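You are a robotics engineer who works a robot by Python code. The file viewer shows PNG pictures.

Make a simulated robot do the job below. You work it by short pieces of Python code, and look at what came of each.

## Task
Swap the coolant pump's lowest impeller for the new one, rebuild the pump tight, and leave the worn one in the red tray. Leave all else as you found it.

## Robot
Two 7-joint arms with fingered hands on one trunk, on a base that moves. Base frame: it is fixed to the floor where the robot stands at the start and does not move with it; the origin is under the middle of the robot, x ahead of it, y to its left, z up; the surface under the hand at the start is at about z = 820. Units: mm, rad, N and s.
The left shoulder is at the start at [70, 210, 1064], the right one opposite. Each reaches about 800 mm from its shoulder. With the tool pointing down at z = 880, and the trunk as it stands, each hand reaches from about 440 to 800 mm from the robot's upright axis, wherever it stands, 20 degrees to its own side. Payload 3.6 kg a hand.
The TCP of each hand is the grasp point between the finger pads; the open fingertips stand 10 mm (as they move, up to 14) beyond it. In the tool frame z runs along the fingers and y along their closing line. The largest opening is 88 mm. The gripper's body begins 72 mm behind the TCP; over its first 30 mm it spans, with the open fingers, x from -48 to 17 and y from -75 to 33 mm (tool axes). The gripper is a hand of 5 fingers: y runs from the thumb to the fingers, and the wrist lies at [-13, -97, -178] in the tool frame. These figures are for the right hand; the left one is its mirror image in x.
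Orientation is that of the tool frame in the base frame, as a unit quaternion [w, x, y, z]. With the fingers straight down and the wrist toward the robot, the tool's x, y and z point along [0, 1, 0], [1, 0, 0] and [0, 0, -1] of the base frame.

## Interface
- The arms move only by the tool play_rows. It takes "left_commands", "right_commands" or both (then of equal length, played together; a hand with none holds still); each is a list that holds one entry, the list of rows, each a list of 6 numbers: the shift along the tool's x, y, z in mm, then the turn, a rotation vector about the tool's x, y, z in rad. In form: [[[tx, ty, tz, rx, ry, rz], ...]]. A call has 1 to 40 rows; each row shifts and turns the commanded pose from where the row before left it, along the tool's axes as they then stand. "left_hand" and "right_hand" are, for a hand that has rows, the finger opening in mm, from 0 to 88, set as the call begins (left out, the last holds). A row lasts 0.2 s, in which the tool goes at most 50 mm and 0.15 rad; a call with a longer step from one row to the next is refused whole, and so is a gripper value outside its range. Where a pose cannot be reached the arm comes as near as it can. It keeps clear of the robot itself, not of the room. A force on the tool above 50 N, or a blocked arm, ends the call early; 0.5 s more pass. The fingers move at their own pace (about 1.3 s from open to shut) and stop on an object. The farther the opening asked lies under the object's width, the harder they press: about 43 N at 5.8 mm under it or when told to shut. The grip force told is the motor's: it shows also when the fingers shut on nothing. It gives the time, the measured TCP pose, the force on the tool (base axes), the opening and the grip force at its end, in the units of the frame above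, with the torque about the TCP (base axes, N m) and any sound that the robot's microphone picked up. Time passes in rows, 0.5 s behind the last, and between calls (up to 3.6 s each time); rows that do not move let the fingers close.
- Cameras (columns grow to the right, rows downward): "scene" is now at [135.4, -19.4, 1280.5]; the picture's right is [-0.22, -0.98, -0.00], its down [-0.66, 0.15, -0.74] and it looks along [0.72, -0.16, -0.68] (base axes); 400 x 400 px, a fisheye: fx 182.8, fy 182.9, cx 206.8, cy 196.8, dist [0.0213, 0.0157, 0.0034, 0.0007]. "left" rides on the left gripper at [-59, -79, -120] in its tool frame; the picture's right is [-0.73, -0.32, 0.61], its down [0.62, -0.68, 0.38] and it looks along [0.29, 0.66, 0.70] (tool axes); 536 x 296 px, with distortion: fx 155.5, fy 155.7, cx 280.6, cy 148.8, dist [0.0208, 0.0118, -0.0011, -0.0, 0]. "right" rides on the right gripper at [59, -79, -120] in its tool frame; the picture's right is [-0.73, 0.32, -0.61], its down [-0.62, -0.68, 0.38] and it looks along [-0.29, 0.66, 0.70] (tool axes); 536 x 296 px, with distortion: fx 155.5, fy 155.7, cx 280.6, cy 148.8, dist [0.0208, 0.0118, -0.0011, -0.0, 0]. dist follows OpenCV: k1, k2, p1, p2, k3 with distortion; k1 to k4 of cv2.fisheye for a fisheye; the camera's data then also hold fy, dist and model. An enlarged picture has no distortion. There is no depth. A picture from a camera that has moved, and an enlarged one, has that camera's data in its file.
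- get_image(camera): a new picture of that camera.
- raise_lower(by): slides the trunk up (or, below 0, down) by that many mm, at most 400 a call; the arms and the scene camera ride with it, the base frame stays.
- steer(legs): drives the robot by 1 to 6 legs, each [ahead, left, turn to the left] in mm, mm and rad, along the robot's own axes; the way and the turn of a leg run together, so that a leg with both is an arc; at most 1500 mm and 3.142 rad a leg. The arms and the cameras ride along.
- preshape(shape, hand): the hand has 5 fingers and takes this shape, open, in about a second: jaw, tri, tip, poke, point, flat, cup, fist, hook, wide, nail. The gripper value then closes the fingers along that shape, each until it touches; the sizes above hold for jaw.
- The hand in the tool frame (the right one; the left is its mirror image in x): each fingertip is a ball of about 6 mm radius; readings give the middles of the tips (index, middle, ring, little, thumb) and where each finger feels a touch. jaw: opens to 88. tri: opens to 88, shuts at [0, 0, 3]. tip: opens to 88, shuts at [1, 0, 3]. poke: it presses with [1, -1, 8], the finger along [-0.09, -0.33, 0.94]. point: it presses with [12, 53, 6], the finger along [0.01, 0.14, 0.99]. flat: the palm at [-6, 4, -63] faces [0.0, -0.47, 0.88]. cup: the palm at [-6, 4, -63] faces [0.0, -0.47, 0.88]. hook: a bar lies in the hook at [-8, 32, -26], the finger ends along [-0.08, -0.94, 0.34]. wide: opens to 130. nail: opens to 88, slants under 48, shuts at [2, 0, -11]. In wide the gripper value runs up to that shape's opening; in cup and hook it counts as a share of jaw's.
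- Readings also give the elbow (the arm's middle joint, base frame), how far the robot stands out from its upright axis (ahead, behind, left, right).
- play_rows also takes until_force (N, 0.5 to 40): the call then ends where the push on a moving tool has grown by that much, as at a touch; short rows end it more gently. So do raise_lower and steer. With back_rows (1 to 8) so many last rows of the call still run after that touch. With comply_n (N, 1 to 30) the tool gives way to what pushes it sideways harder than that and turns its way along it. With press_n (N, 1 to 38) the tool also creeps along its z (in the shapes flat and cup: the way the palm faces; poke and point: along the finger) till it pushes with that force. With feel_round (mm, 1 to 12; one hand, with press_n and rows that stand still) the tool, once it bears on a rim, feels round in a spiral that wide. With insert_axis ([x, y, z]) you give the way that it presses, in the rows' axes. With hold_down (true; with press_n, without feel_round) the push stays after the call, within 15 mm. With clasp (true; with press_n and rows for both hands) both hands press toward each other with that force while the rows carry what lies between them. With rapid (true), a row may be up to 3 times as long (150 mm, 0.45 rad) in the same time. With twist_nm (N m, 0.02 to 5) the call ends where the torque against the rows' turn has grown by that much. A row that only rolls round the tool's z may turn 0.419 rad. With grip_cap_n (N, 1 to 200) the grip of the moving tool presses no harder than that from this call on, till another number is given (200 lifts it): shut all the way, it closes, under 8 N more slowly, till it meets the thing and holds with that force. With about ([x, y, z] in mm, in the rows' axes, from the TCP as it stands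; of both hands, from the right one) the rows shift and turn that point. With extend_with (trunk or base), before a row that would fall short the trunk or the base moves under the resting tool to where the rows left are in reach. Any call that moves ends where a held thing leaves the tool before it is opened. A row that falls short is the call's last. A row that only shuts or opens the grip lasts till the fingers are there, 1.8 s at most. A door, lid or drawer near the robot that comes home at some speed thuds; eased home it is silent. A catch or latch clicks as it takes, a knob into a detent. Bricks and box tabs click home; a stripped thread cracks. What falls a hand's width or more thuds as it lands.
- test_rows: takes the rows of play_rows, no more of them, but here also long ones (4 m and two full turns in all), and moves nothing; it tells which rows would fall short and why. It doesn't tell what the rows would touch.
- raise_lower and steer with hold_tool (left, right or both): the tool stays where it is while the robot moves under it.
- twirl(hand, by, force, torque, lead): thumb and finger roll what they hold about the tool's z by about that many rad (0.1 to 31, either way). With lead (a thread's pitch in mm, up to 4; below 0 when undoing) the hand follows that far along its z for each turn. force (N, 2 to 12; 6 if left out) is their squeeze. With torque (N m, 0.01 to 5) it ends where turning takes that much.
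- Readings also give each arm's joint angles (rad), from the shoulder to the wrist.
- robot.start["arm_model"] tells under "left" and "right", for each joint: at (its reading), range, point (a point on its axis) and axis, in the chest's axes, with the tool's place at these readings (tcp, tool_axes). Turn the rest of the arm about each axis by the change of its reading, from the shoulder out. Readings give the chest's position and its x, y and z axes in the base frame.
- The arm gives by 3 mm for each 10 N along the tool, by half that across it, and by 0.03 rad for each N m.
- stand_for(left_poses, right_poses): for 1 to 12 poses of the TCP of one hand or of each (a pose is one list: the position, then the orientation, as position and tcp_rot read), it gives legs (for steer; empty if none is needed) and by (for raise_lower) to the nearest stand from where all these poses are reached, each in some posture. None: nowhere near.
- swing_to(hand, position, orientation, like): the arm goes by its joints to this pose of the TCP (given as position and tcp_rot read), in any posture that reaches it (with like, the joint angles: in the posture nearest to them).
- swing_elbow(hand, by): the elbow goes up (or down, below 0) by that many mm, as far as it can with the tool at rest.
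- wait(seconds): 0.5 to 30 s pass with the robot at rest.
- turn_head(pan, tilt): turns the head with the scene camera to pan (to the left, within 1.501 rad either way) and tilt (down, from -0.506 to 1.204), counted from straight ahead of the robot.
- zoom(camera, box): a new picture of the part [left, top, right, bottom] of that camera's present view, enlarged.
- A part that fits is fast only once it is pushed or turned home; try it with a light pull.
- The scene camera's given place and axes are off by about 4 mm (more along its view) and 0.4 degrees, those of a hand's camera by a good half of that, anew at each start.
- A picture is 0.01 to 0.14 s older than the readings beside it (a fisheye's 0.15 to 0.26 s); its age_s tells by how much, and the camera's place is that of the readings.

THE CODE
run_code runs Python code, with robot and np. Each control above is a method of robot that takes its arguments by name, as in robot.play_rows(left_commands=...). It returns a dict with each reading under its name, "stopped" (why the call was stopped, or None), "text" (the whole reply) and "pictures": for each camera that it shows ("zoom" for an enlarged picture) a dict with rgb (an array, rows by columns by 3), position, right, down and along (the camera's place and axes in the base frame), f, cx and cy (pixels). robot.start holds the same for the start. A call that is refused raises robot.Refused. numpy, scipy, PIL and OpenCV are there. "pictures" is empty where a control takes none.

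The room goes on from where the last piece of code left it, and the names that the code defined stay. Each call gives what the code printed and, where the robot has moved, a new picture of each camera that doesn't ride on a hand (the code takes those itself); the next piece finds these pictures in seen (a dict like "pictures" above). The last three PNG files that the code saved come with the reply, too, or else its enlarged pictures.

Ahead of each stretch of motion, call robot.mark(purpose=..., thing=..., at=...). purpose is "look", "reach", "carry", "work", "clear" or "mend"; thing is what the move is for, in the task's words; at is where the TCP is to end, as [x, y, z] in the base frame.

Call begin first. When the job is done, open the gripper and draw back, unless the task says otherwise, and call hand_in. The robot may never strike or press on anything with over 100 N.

Request:
begin()

```text
The code runs in /workdir/runs/start0.
time: 0.0
left_position: [558.5, 105.2, 1140.5]
left_tcp_rot: [-0.001, 0.707, 0.707, 0.0]
left_force: [-0.6, 0.7, 0.2]
left_torque: [0.04, -0.03, 0.01]
left_grip_width: 87.6
left_finger_force: 0.0
left_shape: jaw
left_fingertips: [[-5.0, 48.9, 2.1], [9.0, 49.9, 3.9], [22.0, 49.7, -0.4], [36.6, 48.4, -16.6], [0.7, -50.1, 0.4]]
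left_joint angles: [2.286, 0.529, -1.768, 1.517, 1.639, -1.412, 0.977]
left_elbow: [284.6, 338.7, 1242.7]
right_position: [479.1, -344.6, 1129.9]
right_tcp_rot: [0.0, 0.707, 0.707, 0.0]
right_force: [-0.1, 0.1, -0.4]
right_torque: [0.03, -0.04, 0.01]
right_grip_width: 87.6
right_finger_force: 0.0
right_shape: jaw
right_fingertips: [[4.9, 48.6, 2.5], [-9.1, 50.2, 2.5], [-23.1, 50.9, -0.2], [-35.4, 47.3, -16.2], [0.4, -50.0, 1.4]]
right_joint angles: [2.688, 1.168, -2.131, 1.782, 1.721, -1.414, 0.553]
right_elbow: [146.0, -480.9, 1184.3]
trunk travel left (down, up): [-600.0, 340.0]
robot x, y, heading: [-1.1, 1.1, 0.0]
stands out: [623.0, 267.0, 410.0, 556.0]
chest position: [2.7, -1.6, 1064.4]
chest axes: [[1.0, 0.0, -0.0025], [0.0, 1.0, 0.0009], [0.0025, -0.0009, 1.0]]
head pan, tilt: [-0.22, 0.74]
at 0 s; pictures: scene
```

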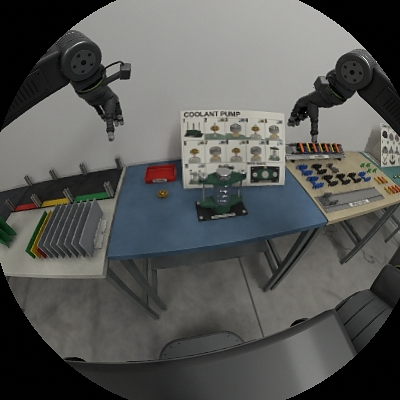

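```python
from PIL import Image
import numpy as np
def save(p,name,scale=1):
    im=Image.fromarray(np.asarray(p['rgb']).astype(np.uint8))
    if scale!=1: im=im.resize((int(im.width*scale),int(im.height*scale)),Image.LANCZOS)
    im.save(name)
r=robot.zoom(camera="scene",box=[175,100,295,200]); print(r['text']); save(r['pictures']['zoom'],'a.png')
r=robot.zoom(camera="scene",box=[185,155,265,235]); save(r['pictures']['zoom'],'b.png')
r=robot.zoom(camera="scene",box=[125,145,205,225]); save(r['pictures']['zoom'],'c.png')
print({k:(v if k!='rgb' else v.shape) for k,v in r['pictures']['zoom'].items()})
print(robot.start.keys())
print(robot.start['arm_model'])
```

```text
2.86 times; it has an f, cx and cy of its own
{'position': array([ 135.4,  -19.4, 1280.5]), 'right': array([-2.176e-01, -9.760e-01, -3.000e-04]), 'down': array([-0.6597,  0.1473, -0.737 ]), 'along': array([ 0.7194, -0.1601, -0.6759]), 'f': 832.4, 'cx': 408.2, 'cy': 260.1, 'age_s': 0.216, 'rgb': (400, 400, 3)}
dict_keys(['stopped', 'text', 'time', 'left_position', 'left_tcp_rot', 'left_force', 'left_torque', 'left_grip_width', 'left_finger_force', 'left_shape', 'left_fingertips', 'left_joint angles', 'left_elbow', 'right_position', 'right_tcp_rot', 'right_force', 'right_torque', 'right_grip_width', 'right_finger_force', 'right_shape', 'right_fingertips', 'right_joint angles', 'right_elbow', 'trunk travel left (down, up)', 'robot x, y, heading', 'stands out', 'chest position', 'chest axes', 'head pan, tilt', 'pictures', 'arm_model'])
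{'left': {'at': [2.28673, 0.52883, -1.76837, 1.51739, 1.63956, -1.4118, 0.97738], 'range': [[-1.15192, 2.96706], [-0.40143, 2.56563], [-2.56563, 2.56563], [0.03491, 2.51327], [-2.86234, 2.86234], [-1.41372, 1.41372], [-3.00197, 3.00197]], 'point': [[67.3, 143.3, 0.2], [67.3, 211.2, 0.1], [127.2, 257.7, 52.4], [281.3, 341.5, 179.5], [349.4, 281.2, 215.2], [455.4, 119.2, 256.5], [488.7, 119.1, 212.7]], 'axis': [[0.0, -1.0, 0.0009], [-0.6582, 0.0006, 0.7529], [-0.65, -0.505, -0.5679], [0.5708, 0.1688, -0.8035], [-0.5356, 0.8183, -0.2086], [-0.66, -0.5597, -0.501], [-0.6049, 0.0006, 0.7963]], 'slides': [False, False, False, False, False, False, False], 'tcp': [553.0, 106.4, 79.1], 'tool_axes': [[-0.0002, 1.0, -0.0009], [1.0, 0.0002, 0.0039], [0.0039, -0.0009, -1.0]]}, 'right': {'at': [2.68746, 1.16763, -2.13157, 1.78285, 1.72089, -1.41372, 0.55257], 'range': [[-1.15192, 2.96706], [-0.40143, 2.56563], [-2.56563, 2.56563], [0.03491, 2.51327], [-2.86234, 2.86234], [-1.41372, 1.41372], [-3.00197, 3.00197]], 'point': [[67.3, -141.4, 0.4], [67.3, -209.4, 0.5], [83.1, -294.0, 33.1], [143.7, -481.8, 122.7], [224.8, -457.6, 171.3], [376.1, -354.9, 247.3], [409.4, -354.9, 203.5]], 'axis': [[0.0, -1.0, 0.0009], [0.8997, -0.0004, -0.4365], [0.1713, -0.9195, 0.3538], [-0.5484, 0.2094, 0.8096], [0.7641, 0.5187, 0.3835], [0.4178, -0.8509, 0.3183], [0.605, -0.0008, -0.7963]], 'slides': [False, False, False, False, False, False, False], 'tcp': [473.7, -342.4, 69.8], 'tool_axes': [[0.0001, 1.0, -0.0009], [1.0, -0.0001, 0.0039], [0.0039, -0.0009, -1.0]]}}
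at 0 s; pictures: a.png, b.png, c.png
```

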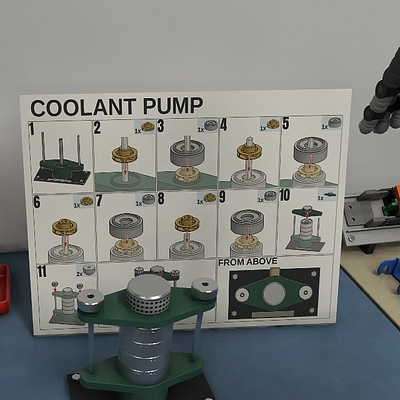

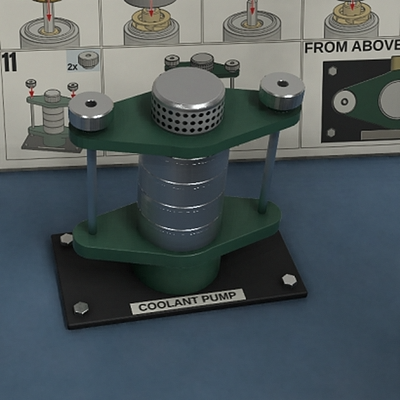

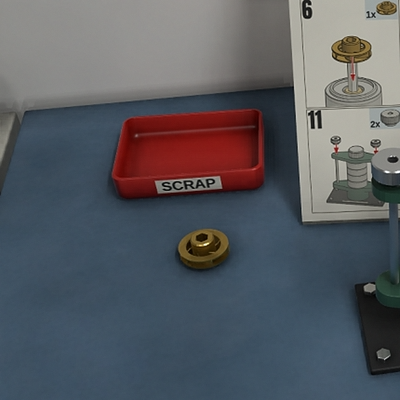

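```python
def Z(box,name,cam="scene",scale=2):
    r=robot.zoom(camera=cam,box=box); p=r['pictures']['zoom']; save(p,name,scale); return p
Z([180,113,222,155],'a.png');Z([215,113,257,155],'b.png');Z([245,113,287,155],'c.png')
```

```text
at 0 s; pictures: a.png, b.png, c.png
```

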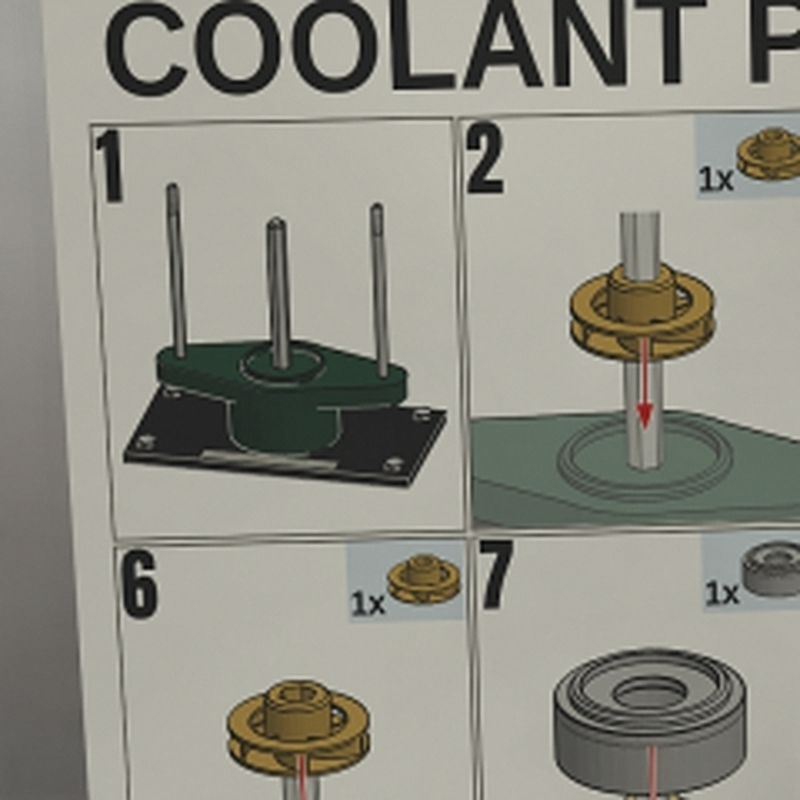

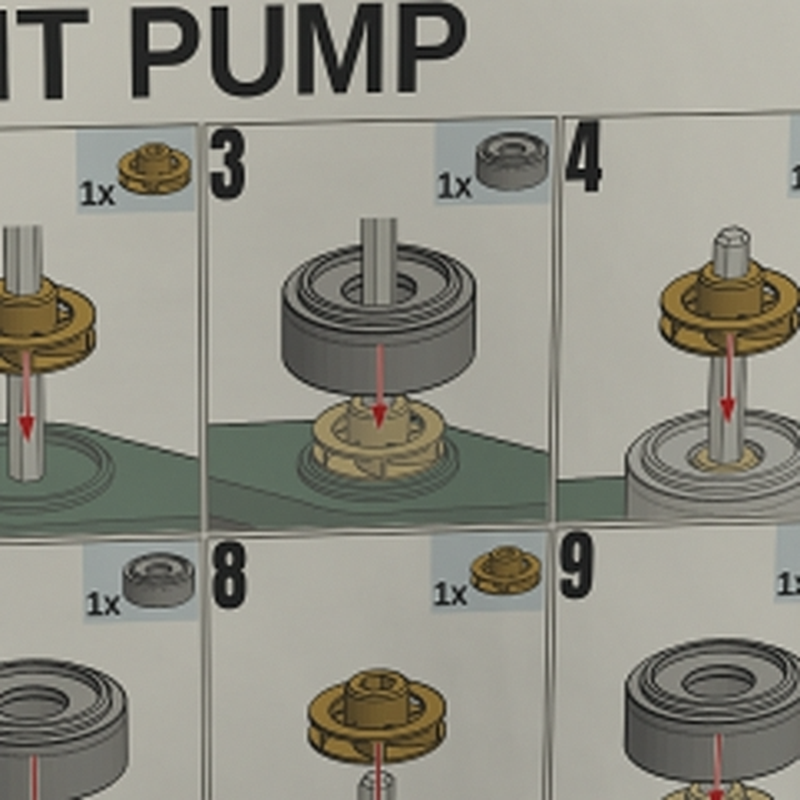

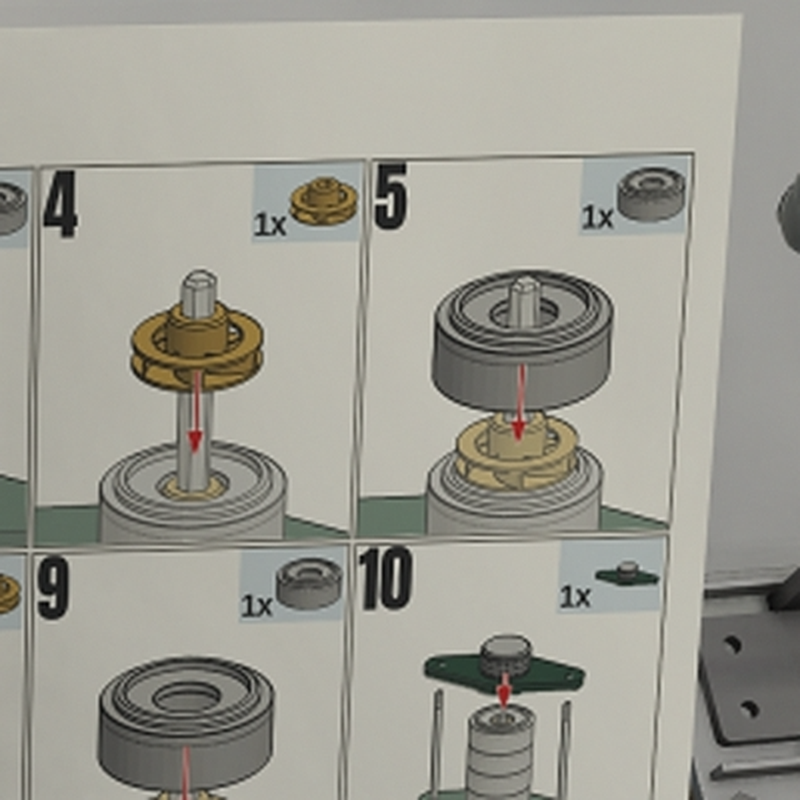

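```python
Z([180,138,230,188],'a.png');Z([215,135,260,180],'b.png');Z([242,135,292,185],'c.png')
```

```text
at 0 s; pictures: a.png, b.png, c.png
```

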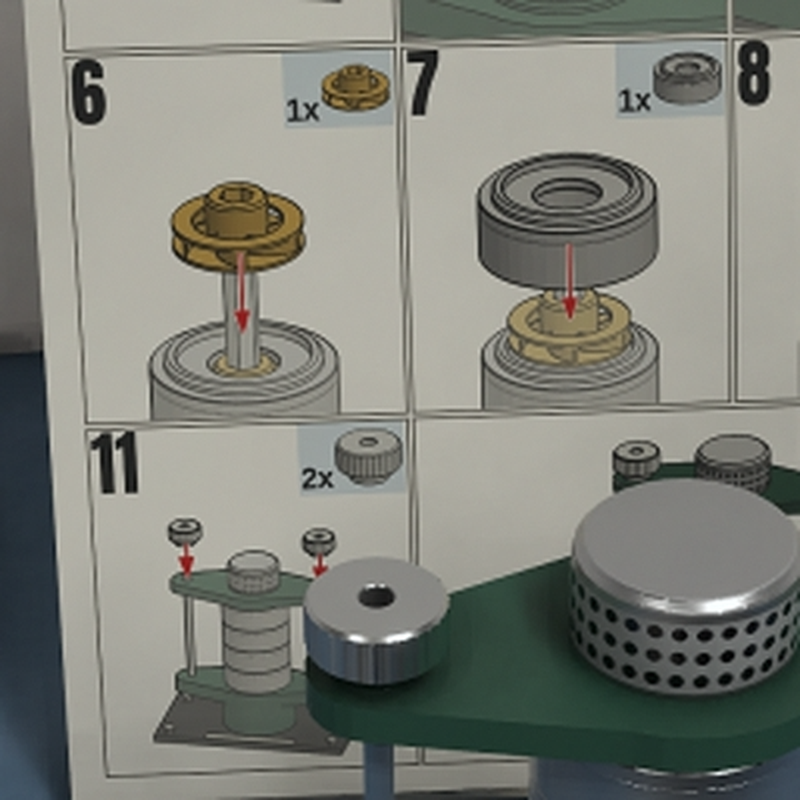

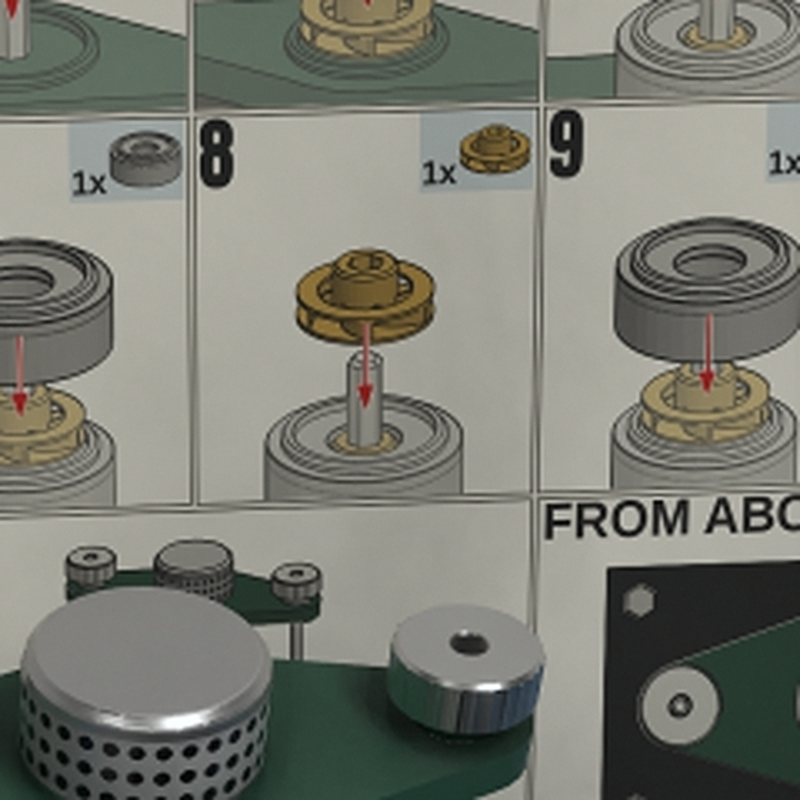

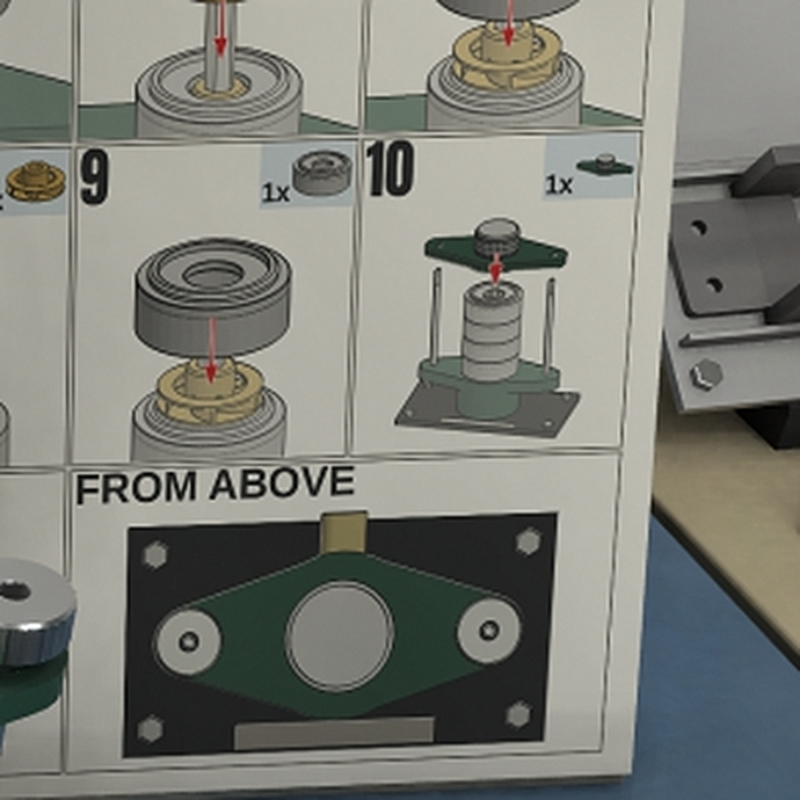

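```python
pl=robot.get_image(camera="left")['pictures']['left']; pr=robot.get_image(camera="right")['pictures']['right']
save(pl,'a.png',2);save(pr,'b.png',2)
ps=robot.get_image(camera="scene")['pictures']['scene']; save(ps,'c.png',3)
for p in (pl,pr,ps): print({k:(v if k!='rgb' else v.shape) for k,v in p.items()})
```

```text
{'position': array([ 480.3,   44.8, 1259.4]), 'right': array([-0.3244, -0.7242, -0.6086]), 'down': array([-0.6808,  0.6254, -0.3813]), 'along': array([ 0.6568,  0.2906, -0.6959]), 'f': 155.5, 'cx': 280.6, 'cy': 148.8, 'fy': 155.7, 'dist': array([ 0.0208,  0.0118, -0.0011, -0.    ,  0.    ]), 'model': 'radial', 'age_s': 0.041, 'rgb': (296, 536, 3)}
{'position': array([ 401.1, -284.9, 1252. ]), 'right': array([ 0.3239, -0.7272,  0.6052]), 'down': array([-0.6831, -0.6223, -0.3822]), 'along': array([ 0.6546, -0.2895, -0.6983]), 'f': 155.5, 'cx': 280.6, 'cy': 148.8, 'fy': 155.7, 'dist': array([ 0.0208,  0.0118, -0.0011, -0.    ,  0.    ]), 'model': 'radial', 'age_s': 0.04, 'rgb': (296, 536, 3)}
{'position': array([ 135.4,  -19.4, 1280.5]), 'right': array([-2.176e-01, -9.760e-01, -3.000e-04]), 'down': array([-0.6597,  0.1473, -0.737 ]), 'along': array([ 0.7194, -0.1601, -0.6759]), 'f': 182.8, 'cx': 206.8, 'cy': 196.8, 'fy': 182.9, 'dist': array([0.0213, 0.0157, 0.0034, 0.0007]), 'model': 'fisheye', 'age_s': 0.216, 'rgb': (400, 400, 3)}
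at 0 s; pictures: a.png, b.png, c.png
```

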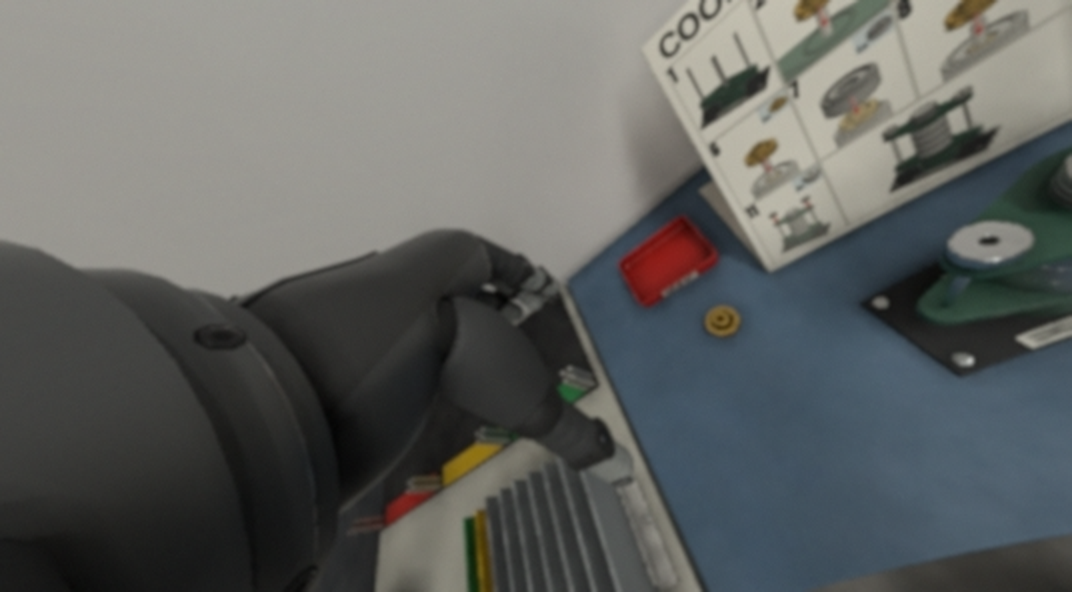

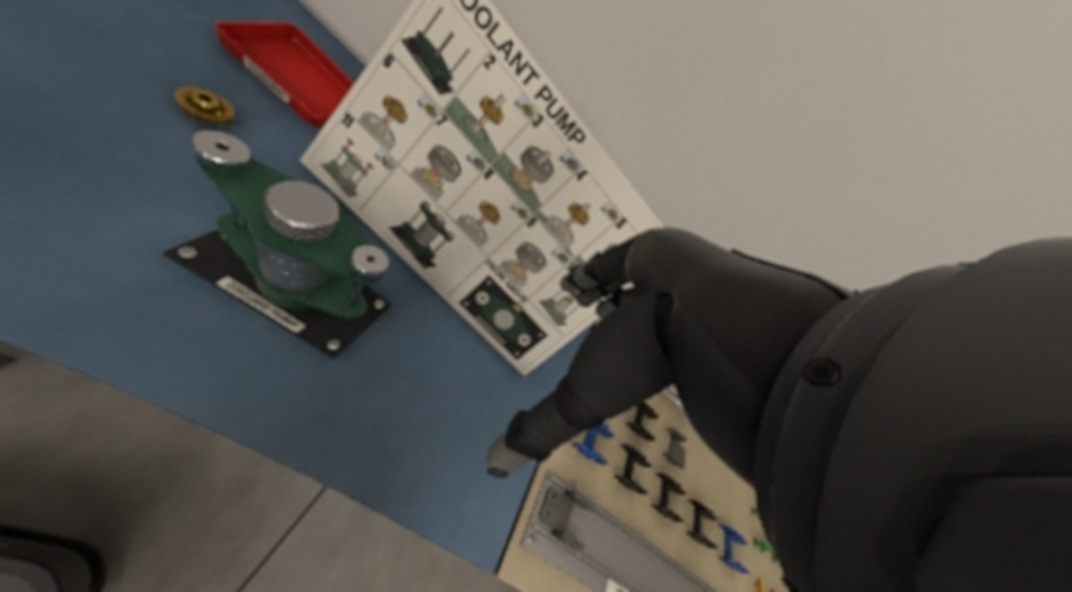

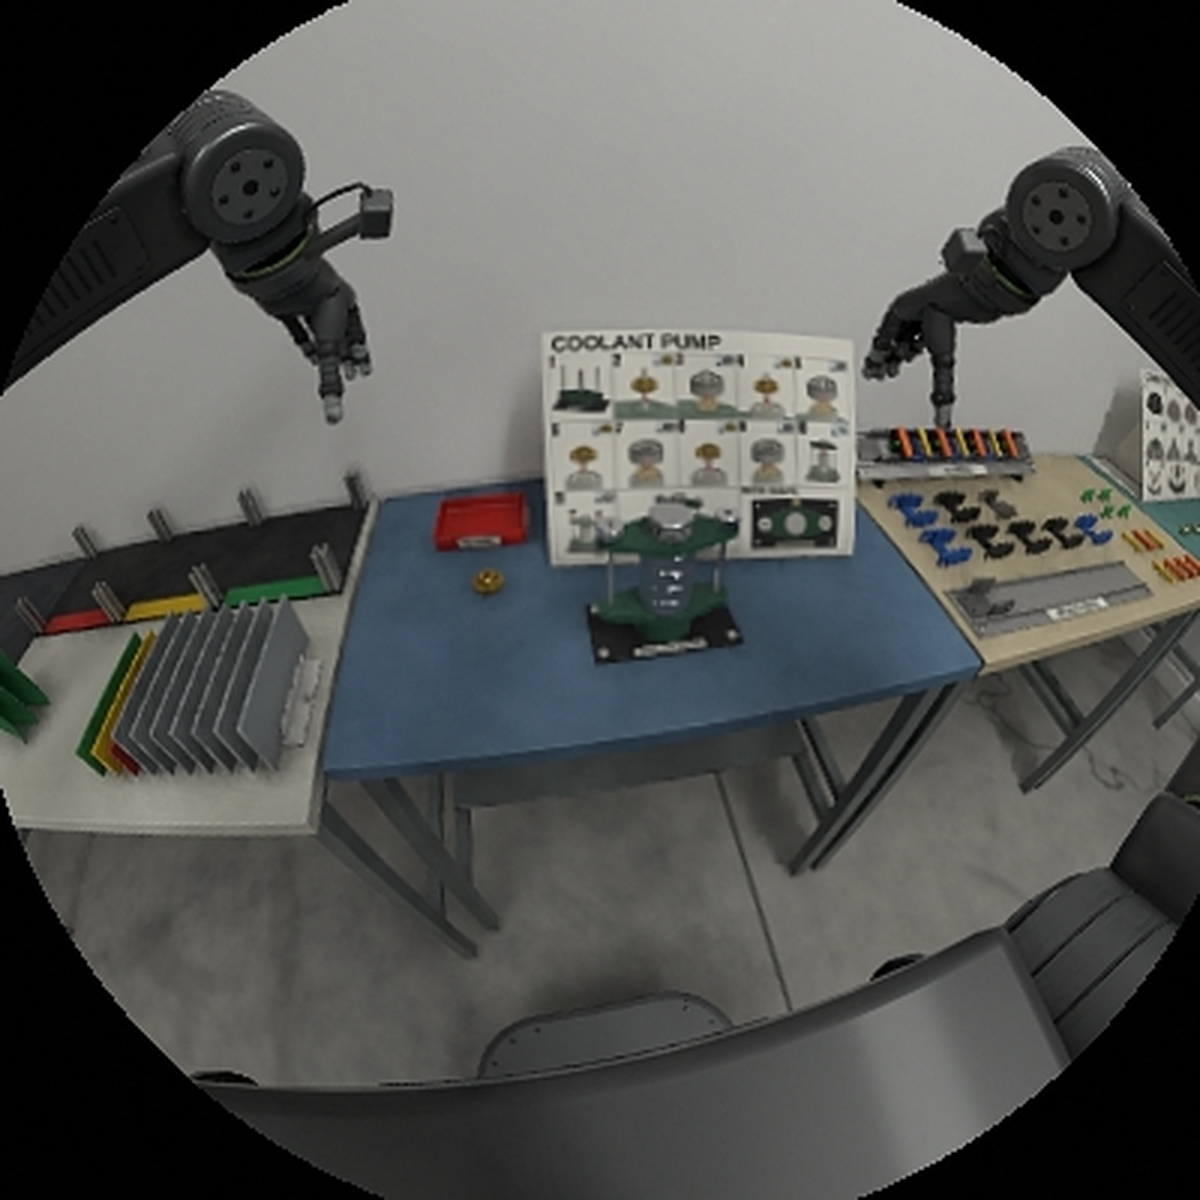

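```python
zs=Z([188,160,255,227],'a.png',scale=2)
zr=Z([75,55,205,185],'b.png','right',scale=3)
zl=Z([420,60,535,195],'c.png','left',scale=3)
for p in (zs,zr,zl): print({k:(v if k!='rgb' else v.shape) for k,v in p.items()})
```

```text
{'position': array([ 135.4,  -19.4, 1280.5]), 'right': array([-2.176e-01, -9.760e-01, -3.000e-04]), 'down': array([-0.6597,  0.1473, -0.737 ]), 'along': array([ 0.7194, -0.1601, -0.6759]), 'f': 1056.4, 'cx': 110.9, 'cy': 220.0, 'age_s': 0.216, 'rgb': (400, 400, 3)}
{'position': array([ 401.1, -284.9, 1252. ]), 'right': array([ 0.3239, -0.7272,  0.6052]), 'down': array([-0.6831, -0.6223, -0.3822]), 'along': array([ 0.6546, -0.2895, -0.6983]), 'f': 356.8, 'cx': 575.0, 'cy': 210.9, 'age_s': 0.04, 'rgb': (294, 536, 3)}
{'position': array([ 480.3,   44.8, 1259.4]), 'right': array([-0.3244, -0.7242, -0.6086]), 'down': array([-0.6808,  0.6254, -0.3813]), 'along': array([ 0.6568,  0.2906, -0.6959]), 'f': 349.9, 'cx': -142.6, 'cy': 192.0, 'age_s': 0.041, 'rgb': (294, 536, 3)}
at 0 s; pictures: a.png, b.png, c.png
```

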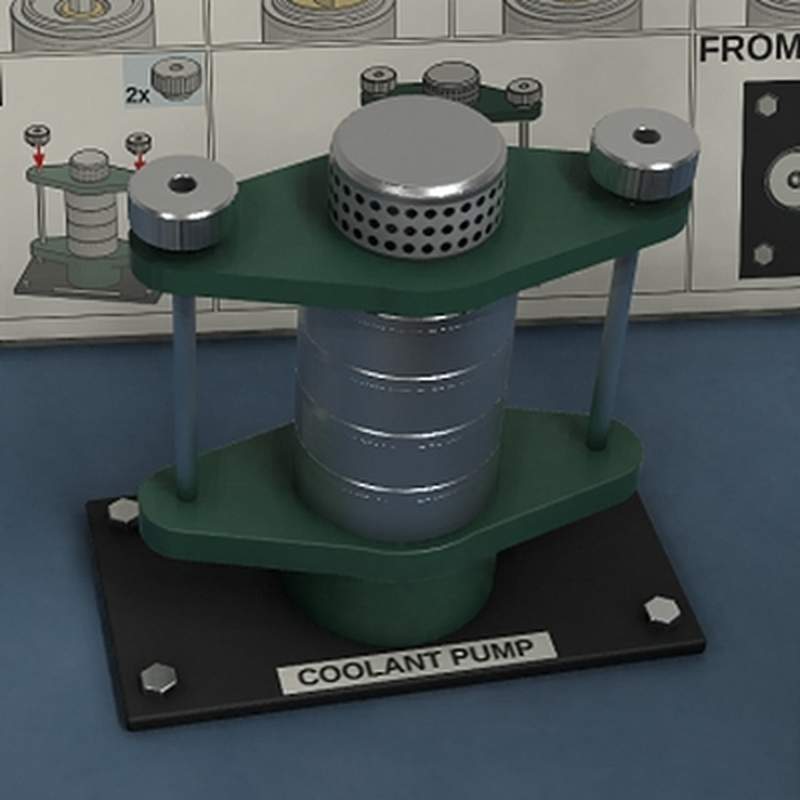

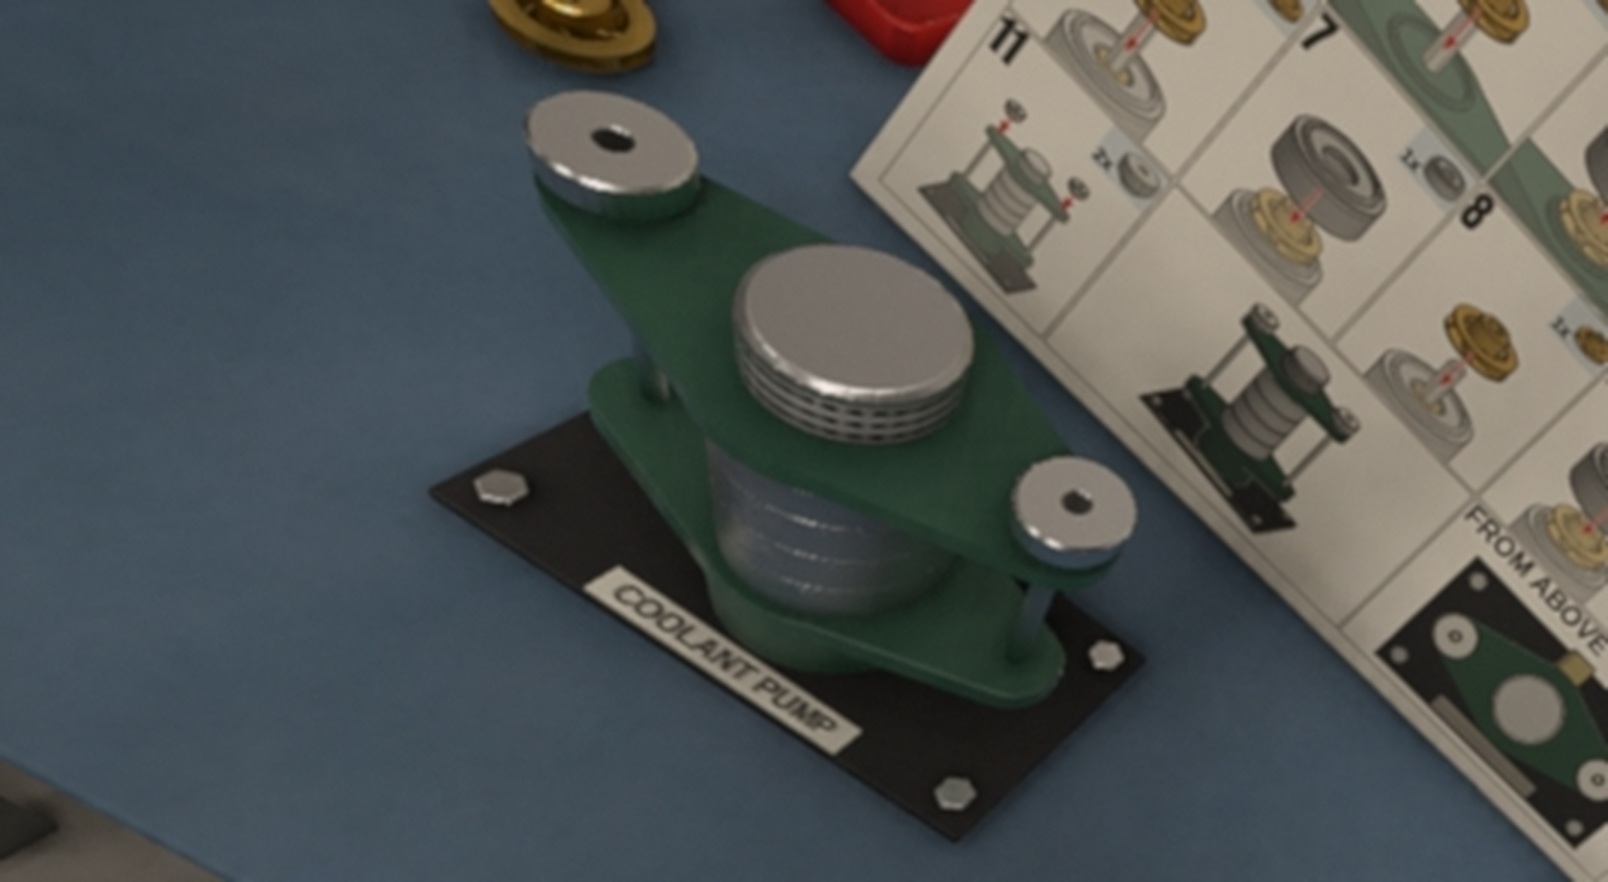

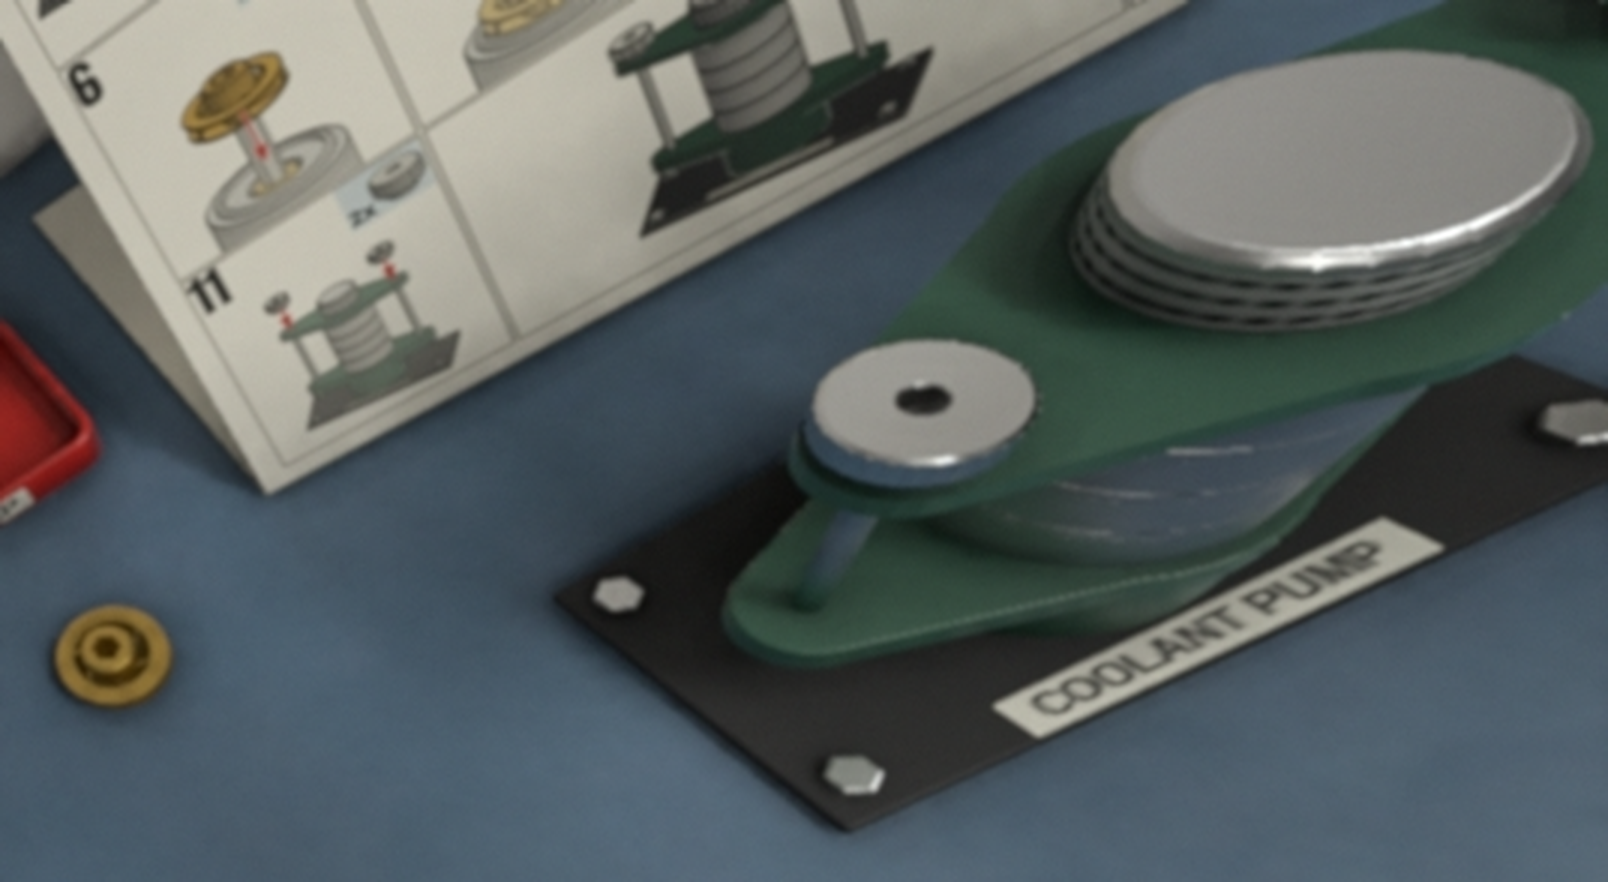

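```python
import cv2
def ray(p,u,v,s=1):
    # u,v in saved picture with scale s
    u=(u+0.5)/s-0.5; v=(v+0.5)/s-0.5
    if 'dist' in p:
        K=np.array([[p['f'],0,p['cx']],[0,p['fy'],p['cy']],[0,0,1.]])
        pt=np.array([[[u,v]]],float)
        if p['model']=='fisheye': x,y=cv2.fisheye.undistortPoints(pt,K,np.array(p['dist'],float))[0,0]
        else: x,y=cv2.undistortPoints(pt,K,np.array(p['dist'],float))[0,0]
    else:
        x=(u-p['cx'])/p['f']; y=(v-p['cy'])/p['f']
    d=np.array(p['along'])+x*np.array(p['right'])+y*np.array(p['down'])
    return np.array(p['position'],float), d/np.linalg.norm(d)
def tri(*rays):
    A=np.zeros((3,3));b=np.zeros(3)
    for o,d in rays:
        M=np.eye(3)-np.outer(d,d);A+=M;b+=M@o
    X=np.linalg.solve(A,b)
    return X,[round(float(np.linalg.norm(np.cross(X-o,d))),1) for o,d in rays]
def onz(r,z):
    o,d=r; return o+d*(z-o[2])/d[2]
def proj(p,X,s=1):
    X=np.asarray(X,float)-np.array(p['position'])
    c=np.stack([X@np.array(p['right']),X@np.array(p['down']),X@np.array(p['along'])],-1)
    if 'dist' in p:
        K=np.array([[p['f'],0,p['cx']],[0,p['fy'],p['cy']],[0,0,1.]])
        cc=c.reshape(-1,1,3)
        if p['model']=='fisheye': uv=cv2.fisheye.projectPoints(cc,np.zeros(3),np.zeros(3),K,np.array(p['dist'],float))[0]
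        else: uv=cv2.projectPoints(cc,np.zeros(3),np.zeros(3),K,np.array(p['dist'],float))[0]
        uv=uv.reshape(c.shape[:-1]+(2,))
    else:
        uv=np.stack([p['cx']+p['f']*c[...,0]/c[...,2],p['cy']+p['f']*c[...,1]/c[...,2]],-1)
    return (uv+0.5)*s-0.5
np.set_printoptions(precision=1,suppress=True)
F={'nutL':[(182,183),(612,139),(923,399)],
'nutR':[(647,135),(1077,502),None],
'strain':[(418,139),(853,318),(1348,152)],
'boltFL':[(158,676),(501,486),(855,773)],
'boltFR':[(661,608),(955,793),(1582,418)],
'boltBL':[(123,509),None,(618,593)],
'cornFL':[(128,722),(432,492),(848,828)],
'rodL':[(186,497),(657,395),(808,600)],
'rodR':[(596,445),(1018,655),None]}
for k,v in F.items():
    rs=[ray(p,*uv,s) for p,uv,s in zip((zs,zr,zl),v,(2,3,3)) if uv]
    print(k,*tri(*rs))
print('imp',tri(ray(zl,106,648,3),ray(pr,205,99,2),ray(ps,487,575,3)))
```

```text
nutL [ 552.  -103.6  976.7] [1.5, 0.9, 1.2]
nutR [ 549.3 -222.5  974.5] [0.4, 0.4]
strain [ 548.4 -162.6  983.3] [1.8, 1.0, 1.2]
boltFL [518.6 -88.1 835. ] [1.8, 0.9, 1.3]
boltFR [ 513.3 -234.5  834.3] [1.7, 0.7, 1.1]
boltBL [584.4 -89.8 837.5] [1.1, 1.1]
cornFL [509.2 -77.9 828.9] [2.0, 0.9, 1.4]
rodL [ 552.2 -103.7  870. ] [2.0, 0.8, 1.6]
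rodR [ 549.8 -222.4  867. ] [0.3, 0.3]
imp (array([659.9,  31.4, 846.7]), [1.0, 1.6, 2.3])
at 0 s; pictures: none, as the robot has not moved
```

```python
for nm,uv in {'tabFL':(327,772),'tabFR':(980,662),'tabBL':(383,500),'tabBR':(860,487),'boardBL':(553,565),'boardBR':(855,555),'trayFL':(437,549),'trayFR':(526,543)}.items():
    print(nm,onz(ray(ps,*uv,3),824))
print('boardBL',tri(ray(zl,268,493,3),ray(zr,850,176,3),ray(ps,553,565,3)))
print('boardTL',tri(ray(pl,642,46,2),ray(ps,541,333,3)))
zi=Z([148,178,178,208],'a.png',scale=2)
zh=Z([280,80,350,150],'b.png',scale=2)
zil=Z([335,135,385,185],'c.png','left',scale=3)
```

```text
tabFL [425.3 216.9 824. ]
tabFR [ 400.1 -529.6  824. ]
tabBL [923. 206. 824.]
tabBR [ 789.5 -581.8  824. ]
boardBL [690.6 -51.4 824. ]
boardBR [ 623.6 -466.9  824. ]
trayFL [763.4 105.6 824. ]
trayFR [746.5 -20.5 824. ]
boardBL (array([679.4, -51. , 832. ]), [0.5, 0.7, 0.9])
boardTL (array([ 812.3,  -70. , 1095.1]), [1.2, 1.2])
at 0 s; pictures: a.png, b.png, c.png
```

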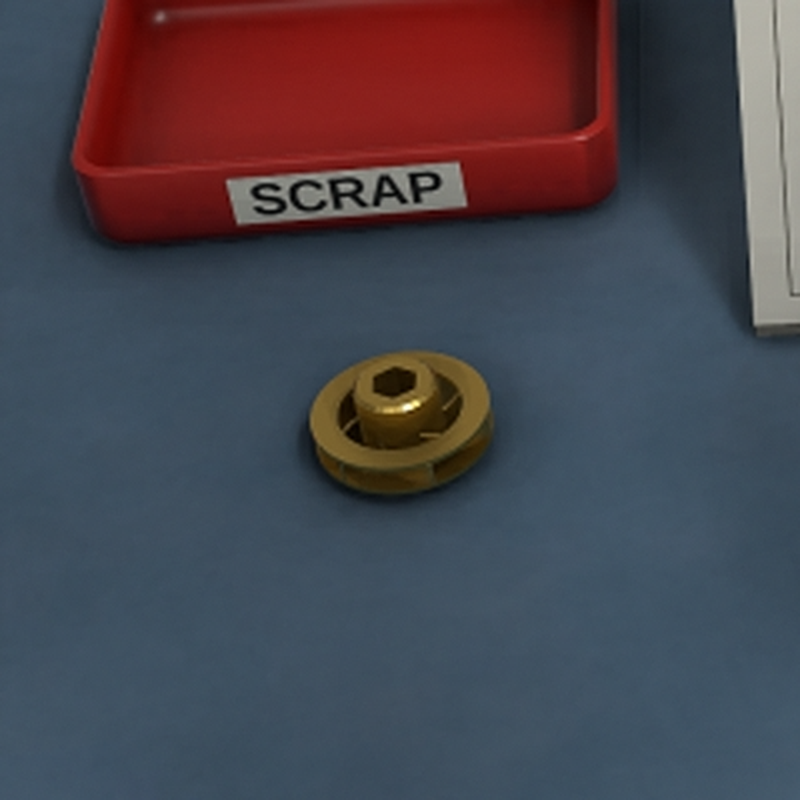

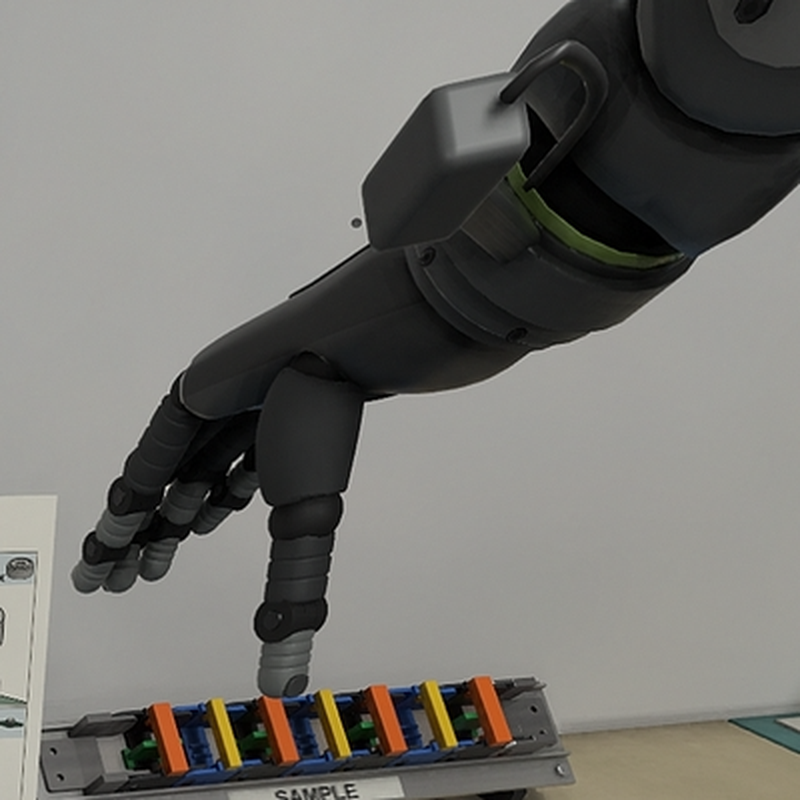

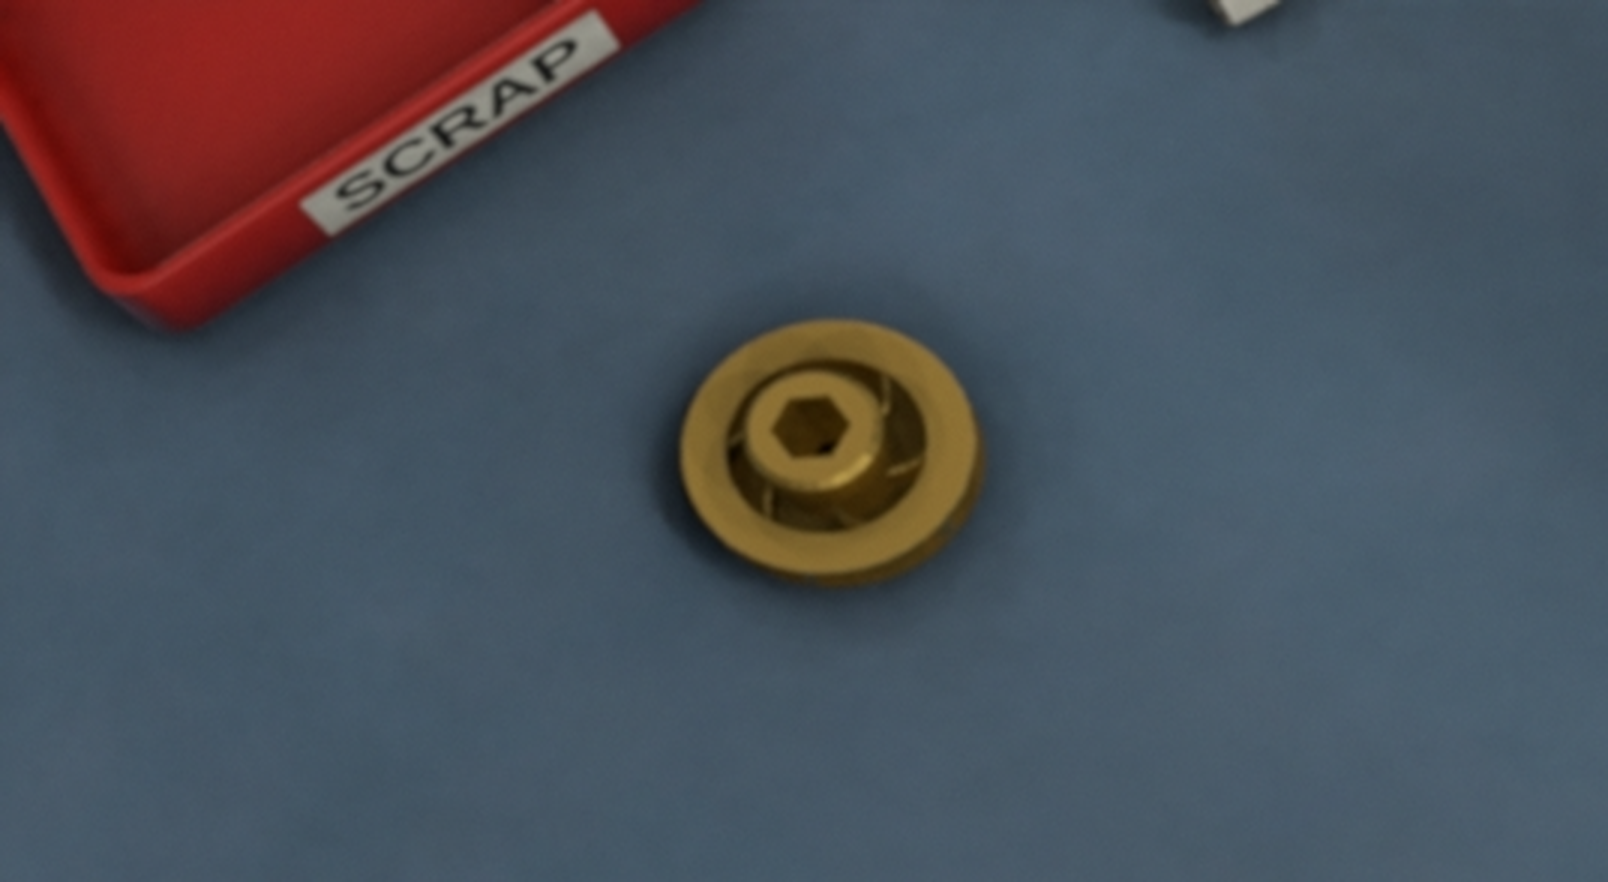

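```python
from scipy.spatial.transform import Rotation as Rot
from PIL import ImageDraw
def Rq(q): return Rot.from_quat([q[1],q[2],q[3],q[0]]).as_matrix()
def qR(R):
    q=Rot.from_matrix(R).as_quat(); return [float(q[3]),float(q[0]),float(q[1]),float(q[2])]
def overlay(p,name,curves=(),pts=(),s=2,crop=None):
    im=Image.fromarray(np.asarray(p['rgb']).astype(np.uint8)); im=im.resize((int(im.width*s),int(im.height*s)),Image.LANCZOS)
    d=ImageDraw.Draw(im)
    cols=['red','lime','cyan','yellow','magenta','orange']
    for i,c in enumerate(curves):
        uv=proj(p,c,s); d.line([tuple(x) for x in uv],fill=cols[i%6],width=1)
    for X in pts:
        u,v=proj(p,X,s); d.ellipse([u-2,v-2,u+2,v+2],outline='red')
    if crop: im=im.crop(crop)
    im.save(name)
def circ(c,r,n=72,R=np.eye(3)):
    t=np.linspace(0,2*np.pi,n+1); return np.asarray(c,float)+np.stack([r*np.cos(t),r*np.sin(t),0*t],1)@R.T
X,e=tri(ray(zi,393,382,2),ray(zil,811,427,3)); print('hub top',X,e)
X2,e=tri(ray(zi,400,409,2),ray(zil,828,446,3)); print('shroud top',X2,e)
hx=[(771,431),(787,398),(830,394),(851,423),(836,454),(793,459)]
H=np.array([onz(ray(zil,*uv,3),X[2]) for uv in hx]); Hc=H.mean(0)
print(Hc,np.linalg.norm(H-Hc,axis=1),np.degrees(np.arctan2((H-Hc)[:,1],(H-Hc)[:,0])))
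print('rim',np.linalg.norm(onz(ray(zil,680,458,3),X2[2])-onz(ray(zil,977,435,3),X2[2])),'hub',np.linalg.norm(onz(ray(zil,744,438,3),X[2])-onz(ray(zil,884,425,3),X[2])))
S=robot.start
zhl=Z([85,80,155,150],'b.png',scale=2)
for h,p,n in(('right',zh,'a.png'),('left',zhl,'b.png')):
    P=np.array(S[h+'_position']);R=Rq(S[h+'_tcp_rot'])
    overlay(p,n,[P+np.array([[0,0,0],[0,0,-100]])@R.T],[P+R@np.array(t) for t in S[h+'_fingertips']]+[P+R@np.array([0,0,-z]) for z in range(0,101,10)])
```

```text
hub top [658.3  31.4 847.8] [1.1, 1.1]
shroud top [657.7  31.2 840.3] [1.0, 1.0]
[658.6  30.3 847.8] [5.4 5.6 5.5 5.3 5.5 5.5] [  57.6   -1.8  -64.3 -124.2  179.8  116.7]
rim 39.88025223518077 hub 18.610176302240937
at 0 s; pictures: a.png, b.png
```

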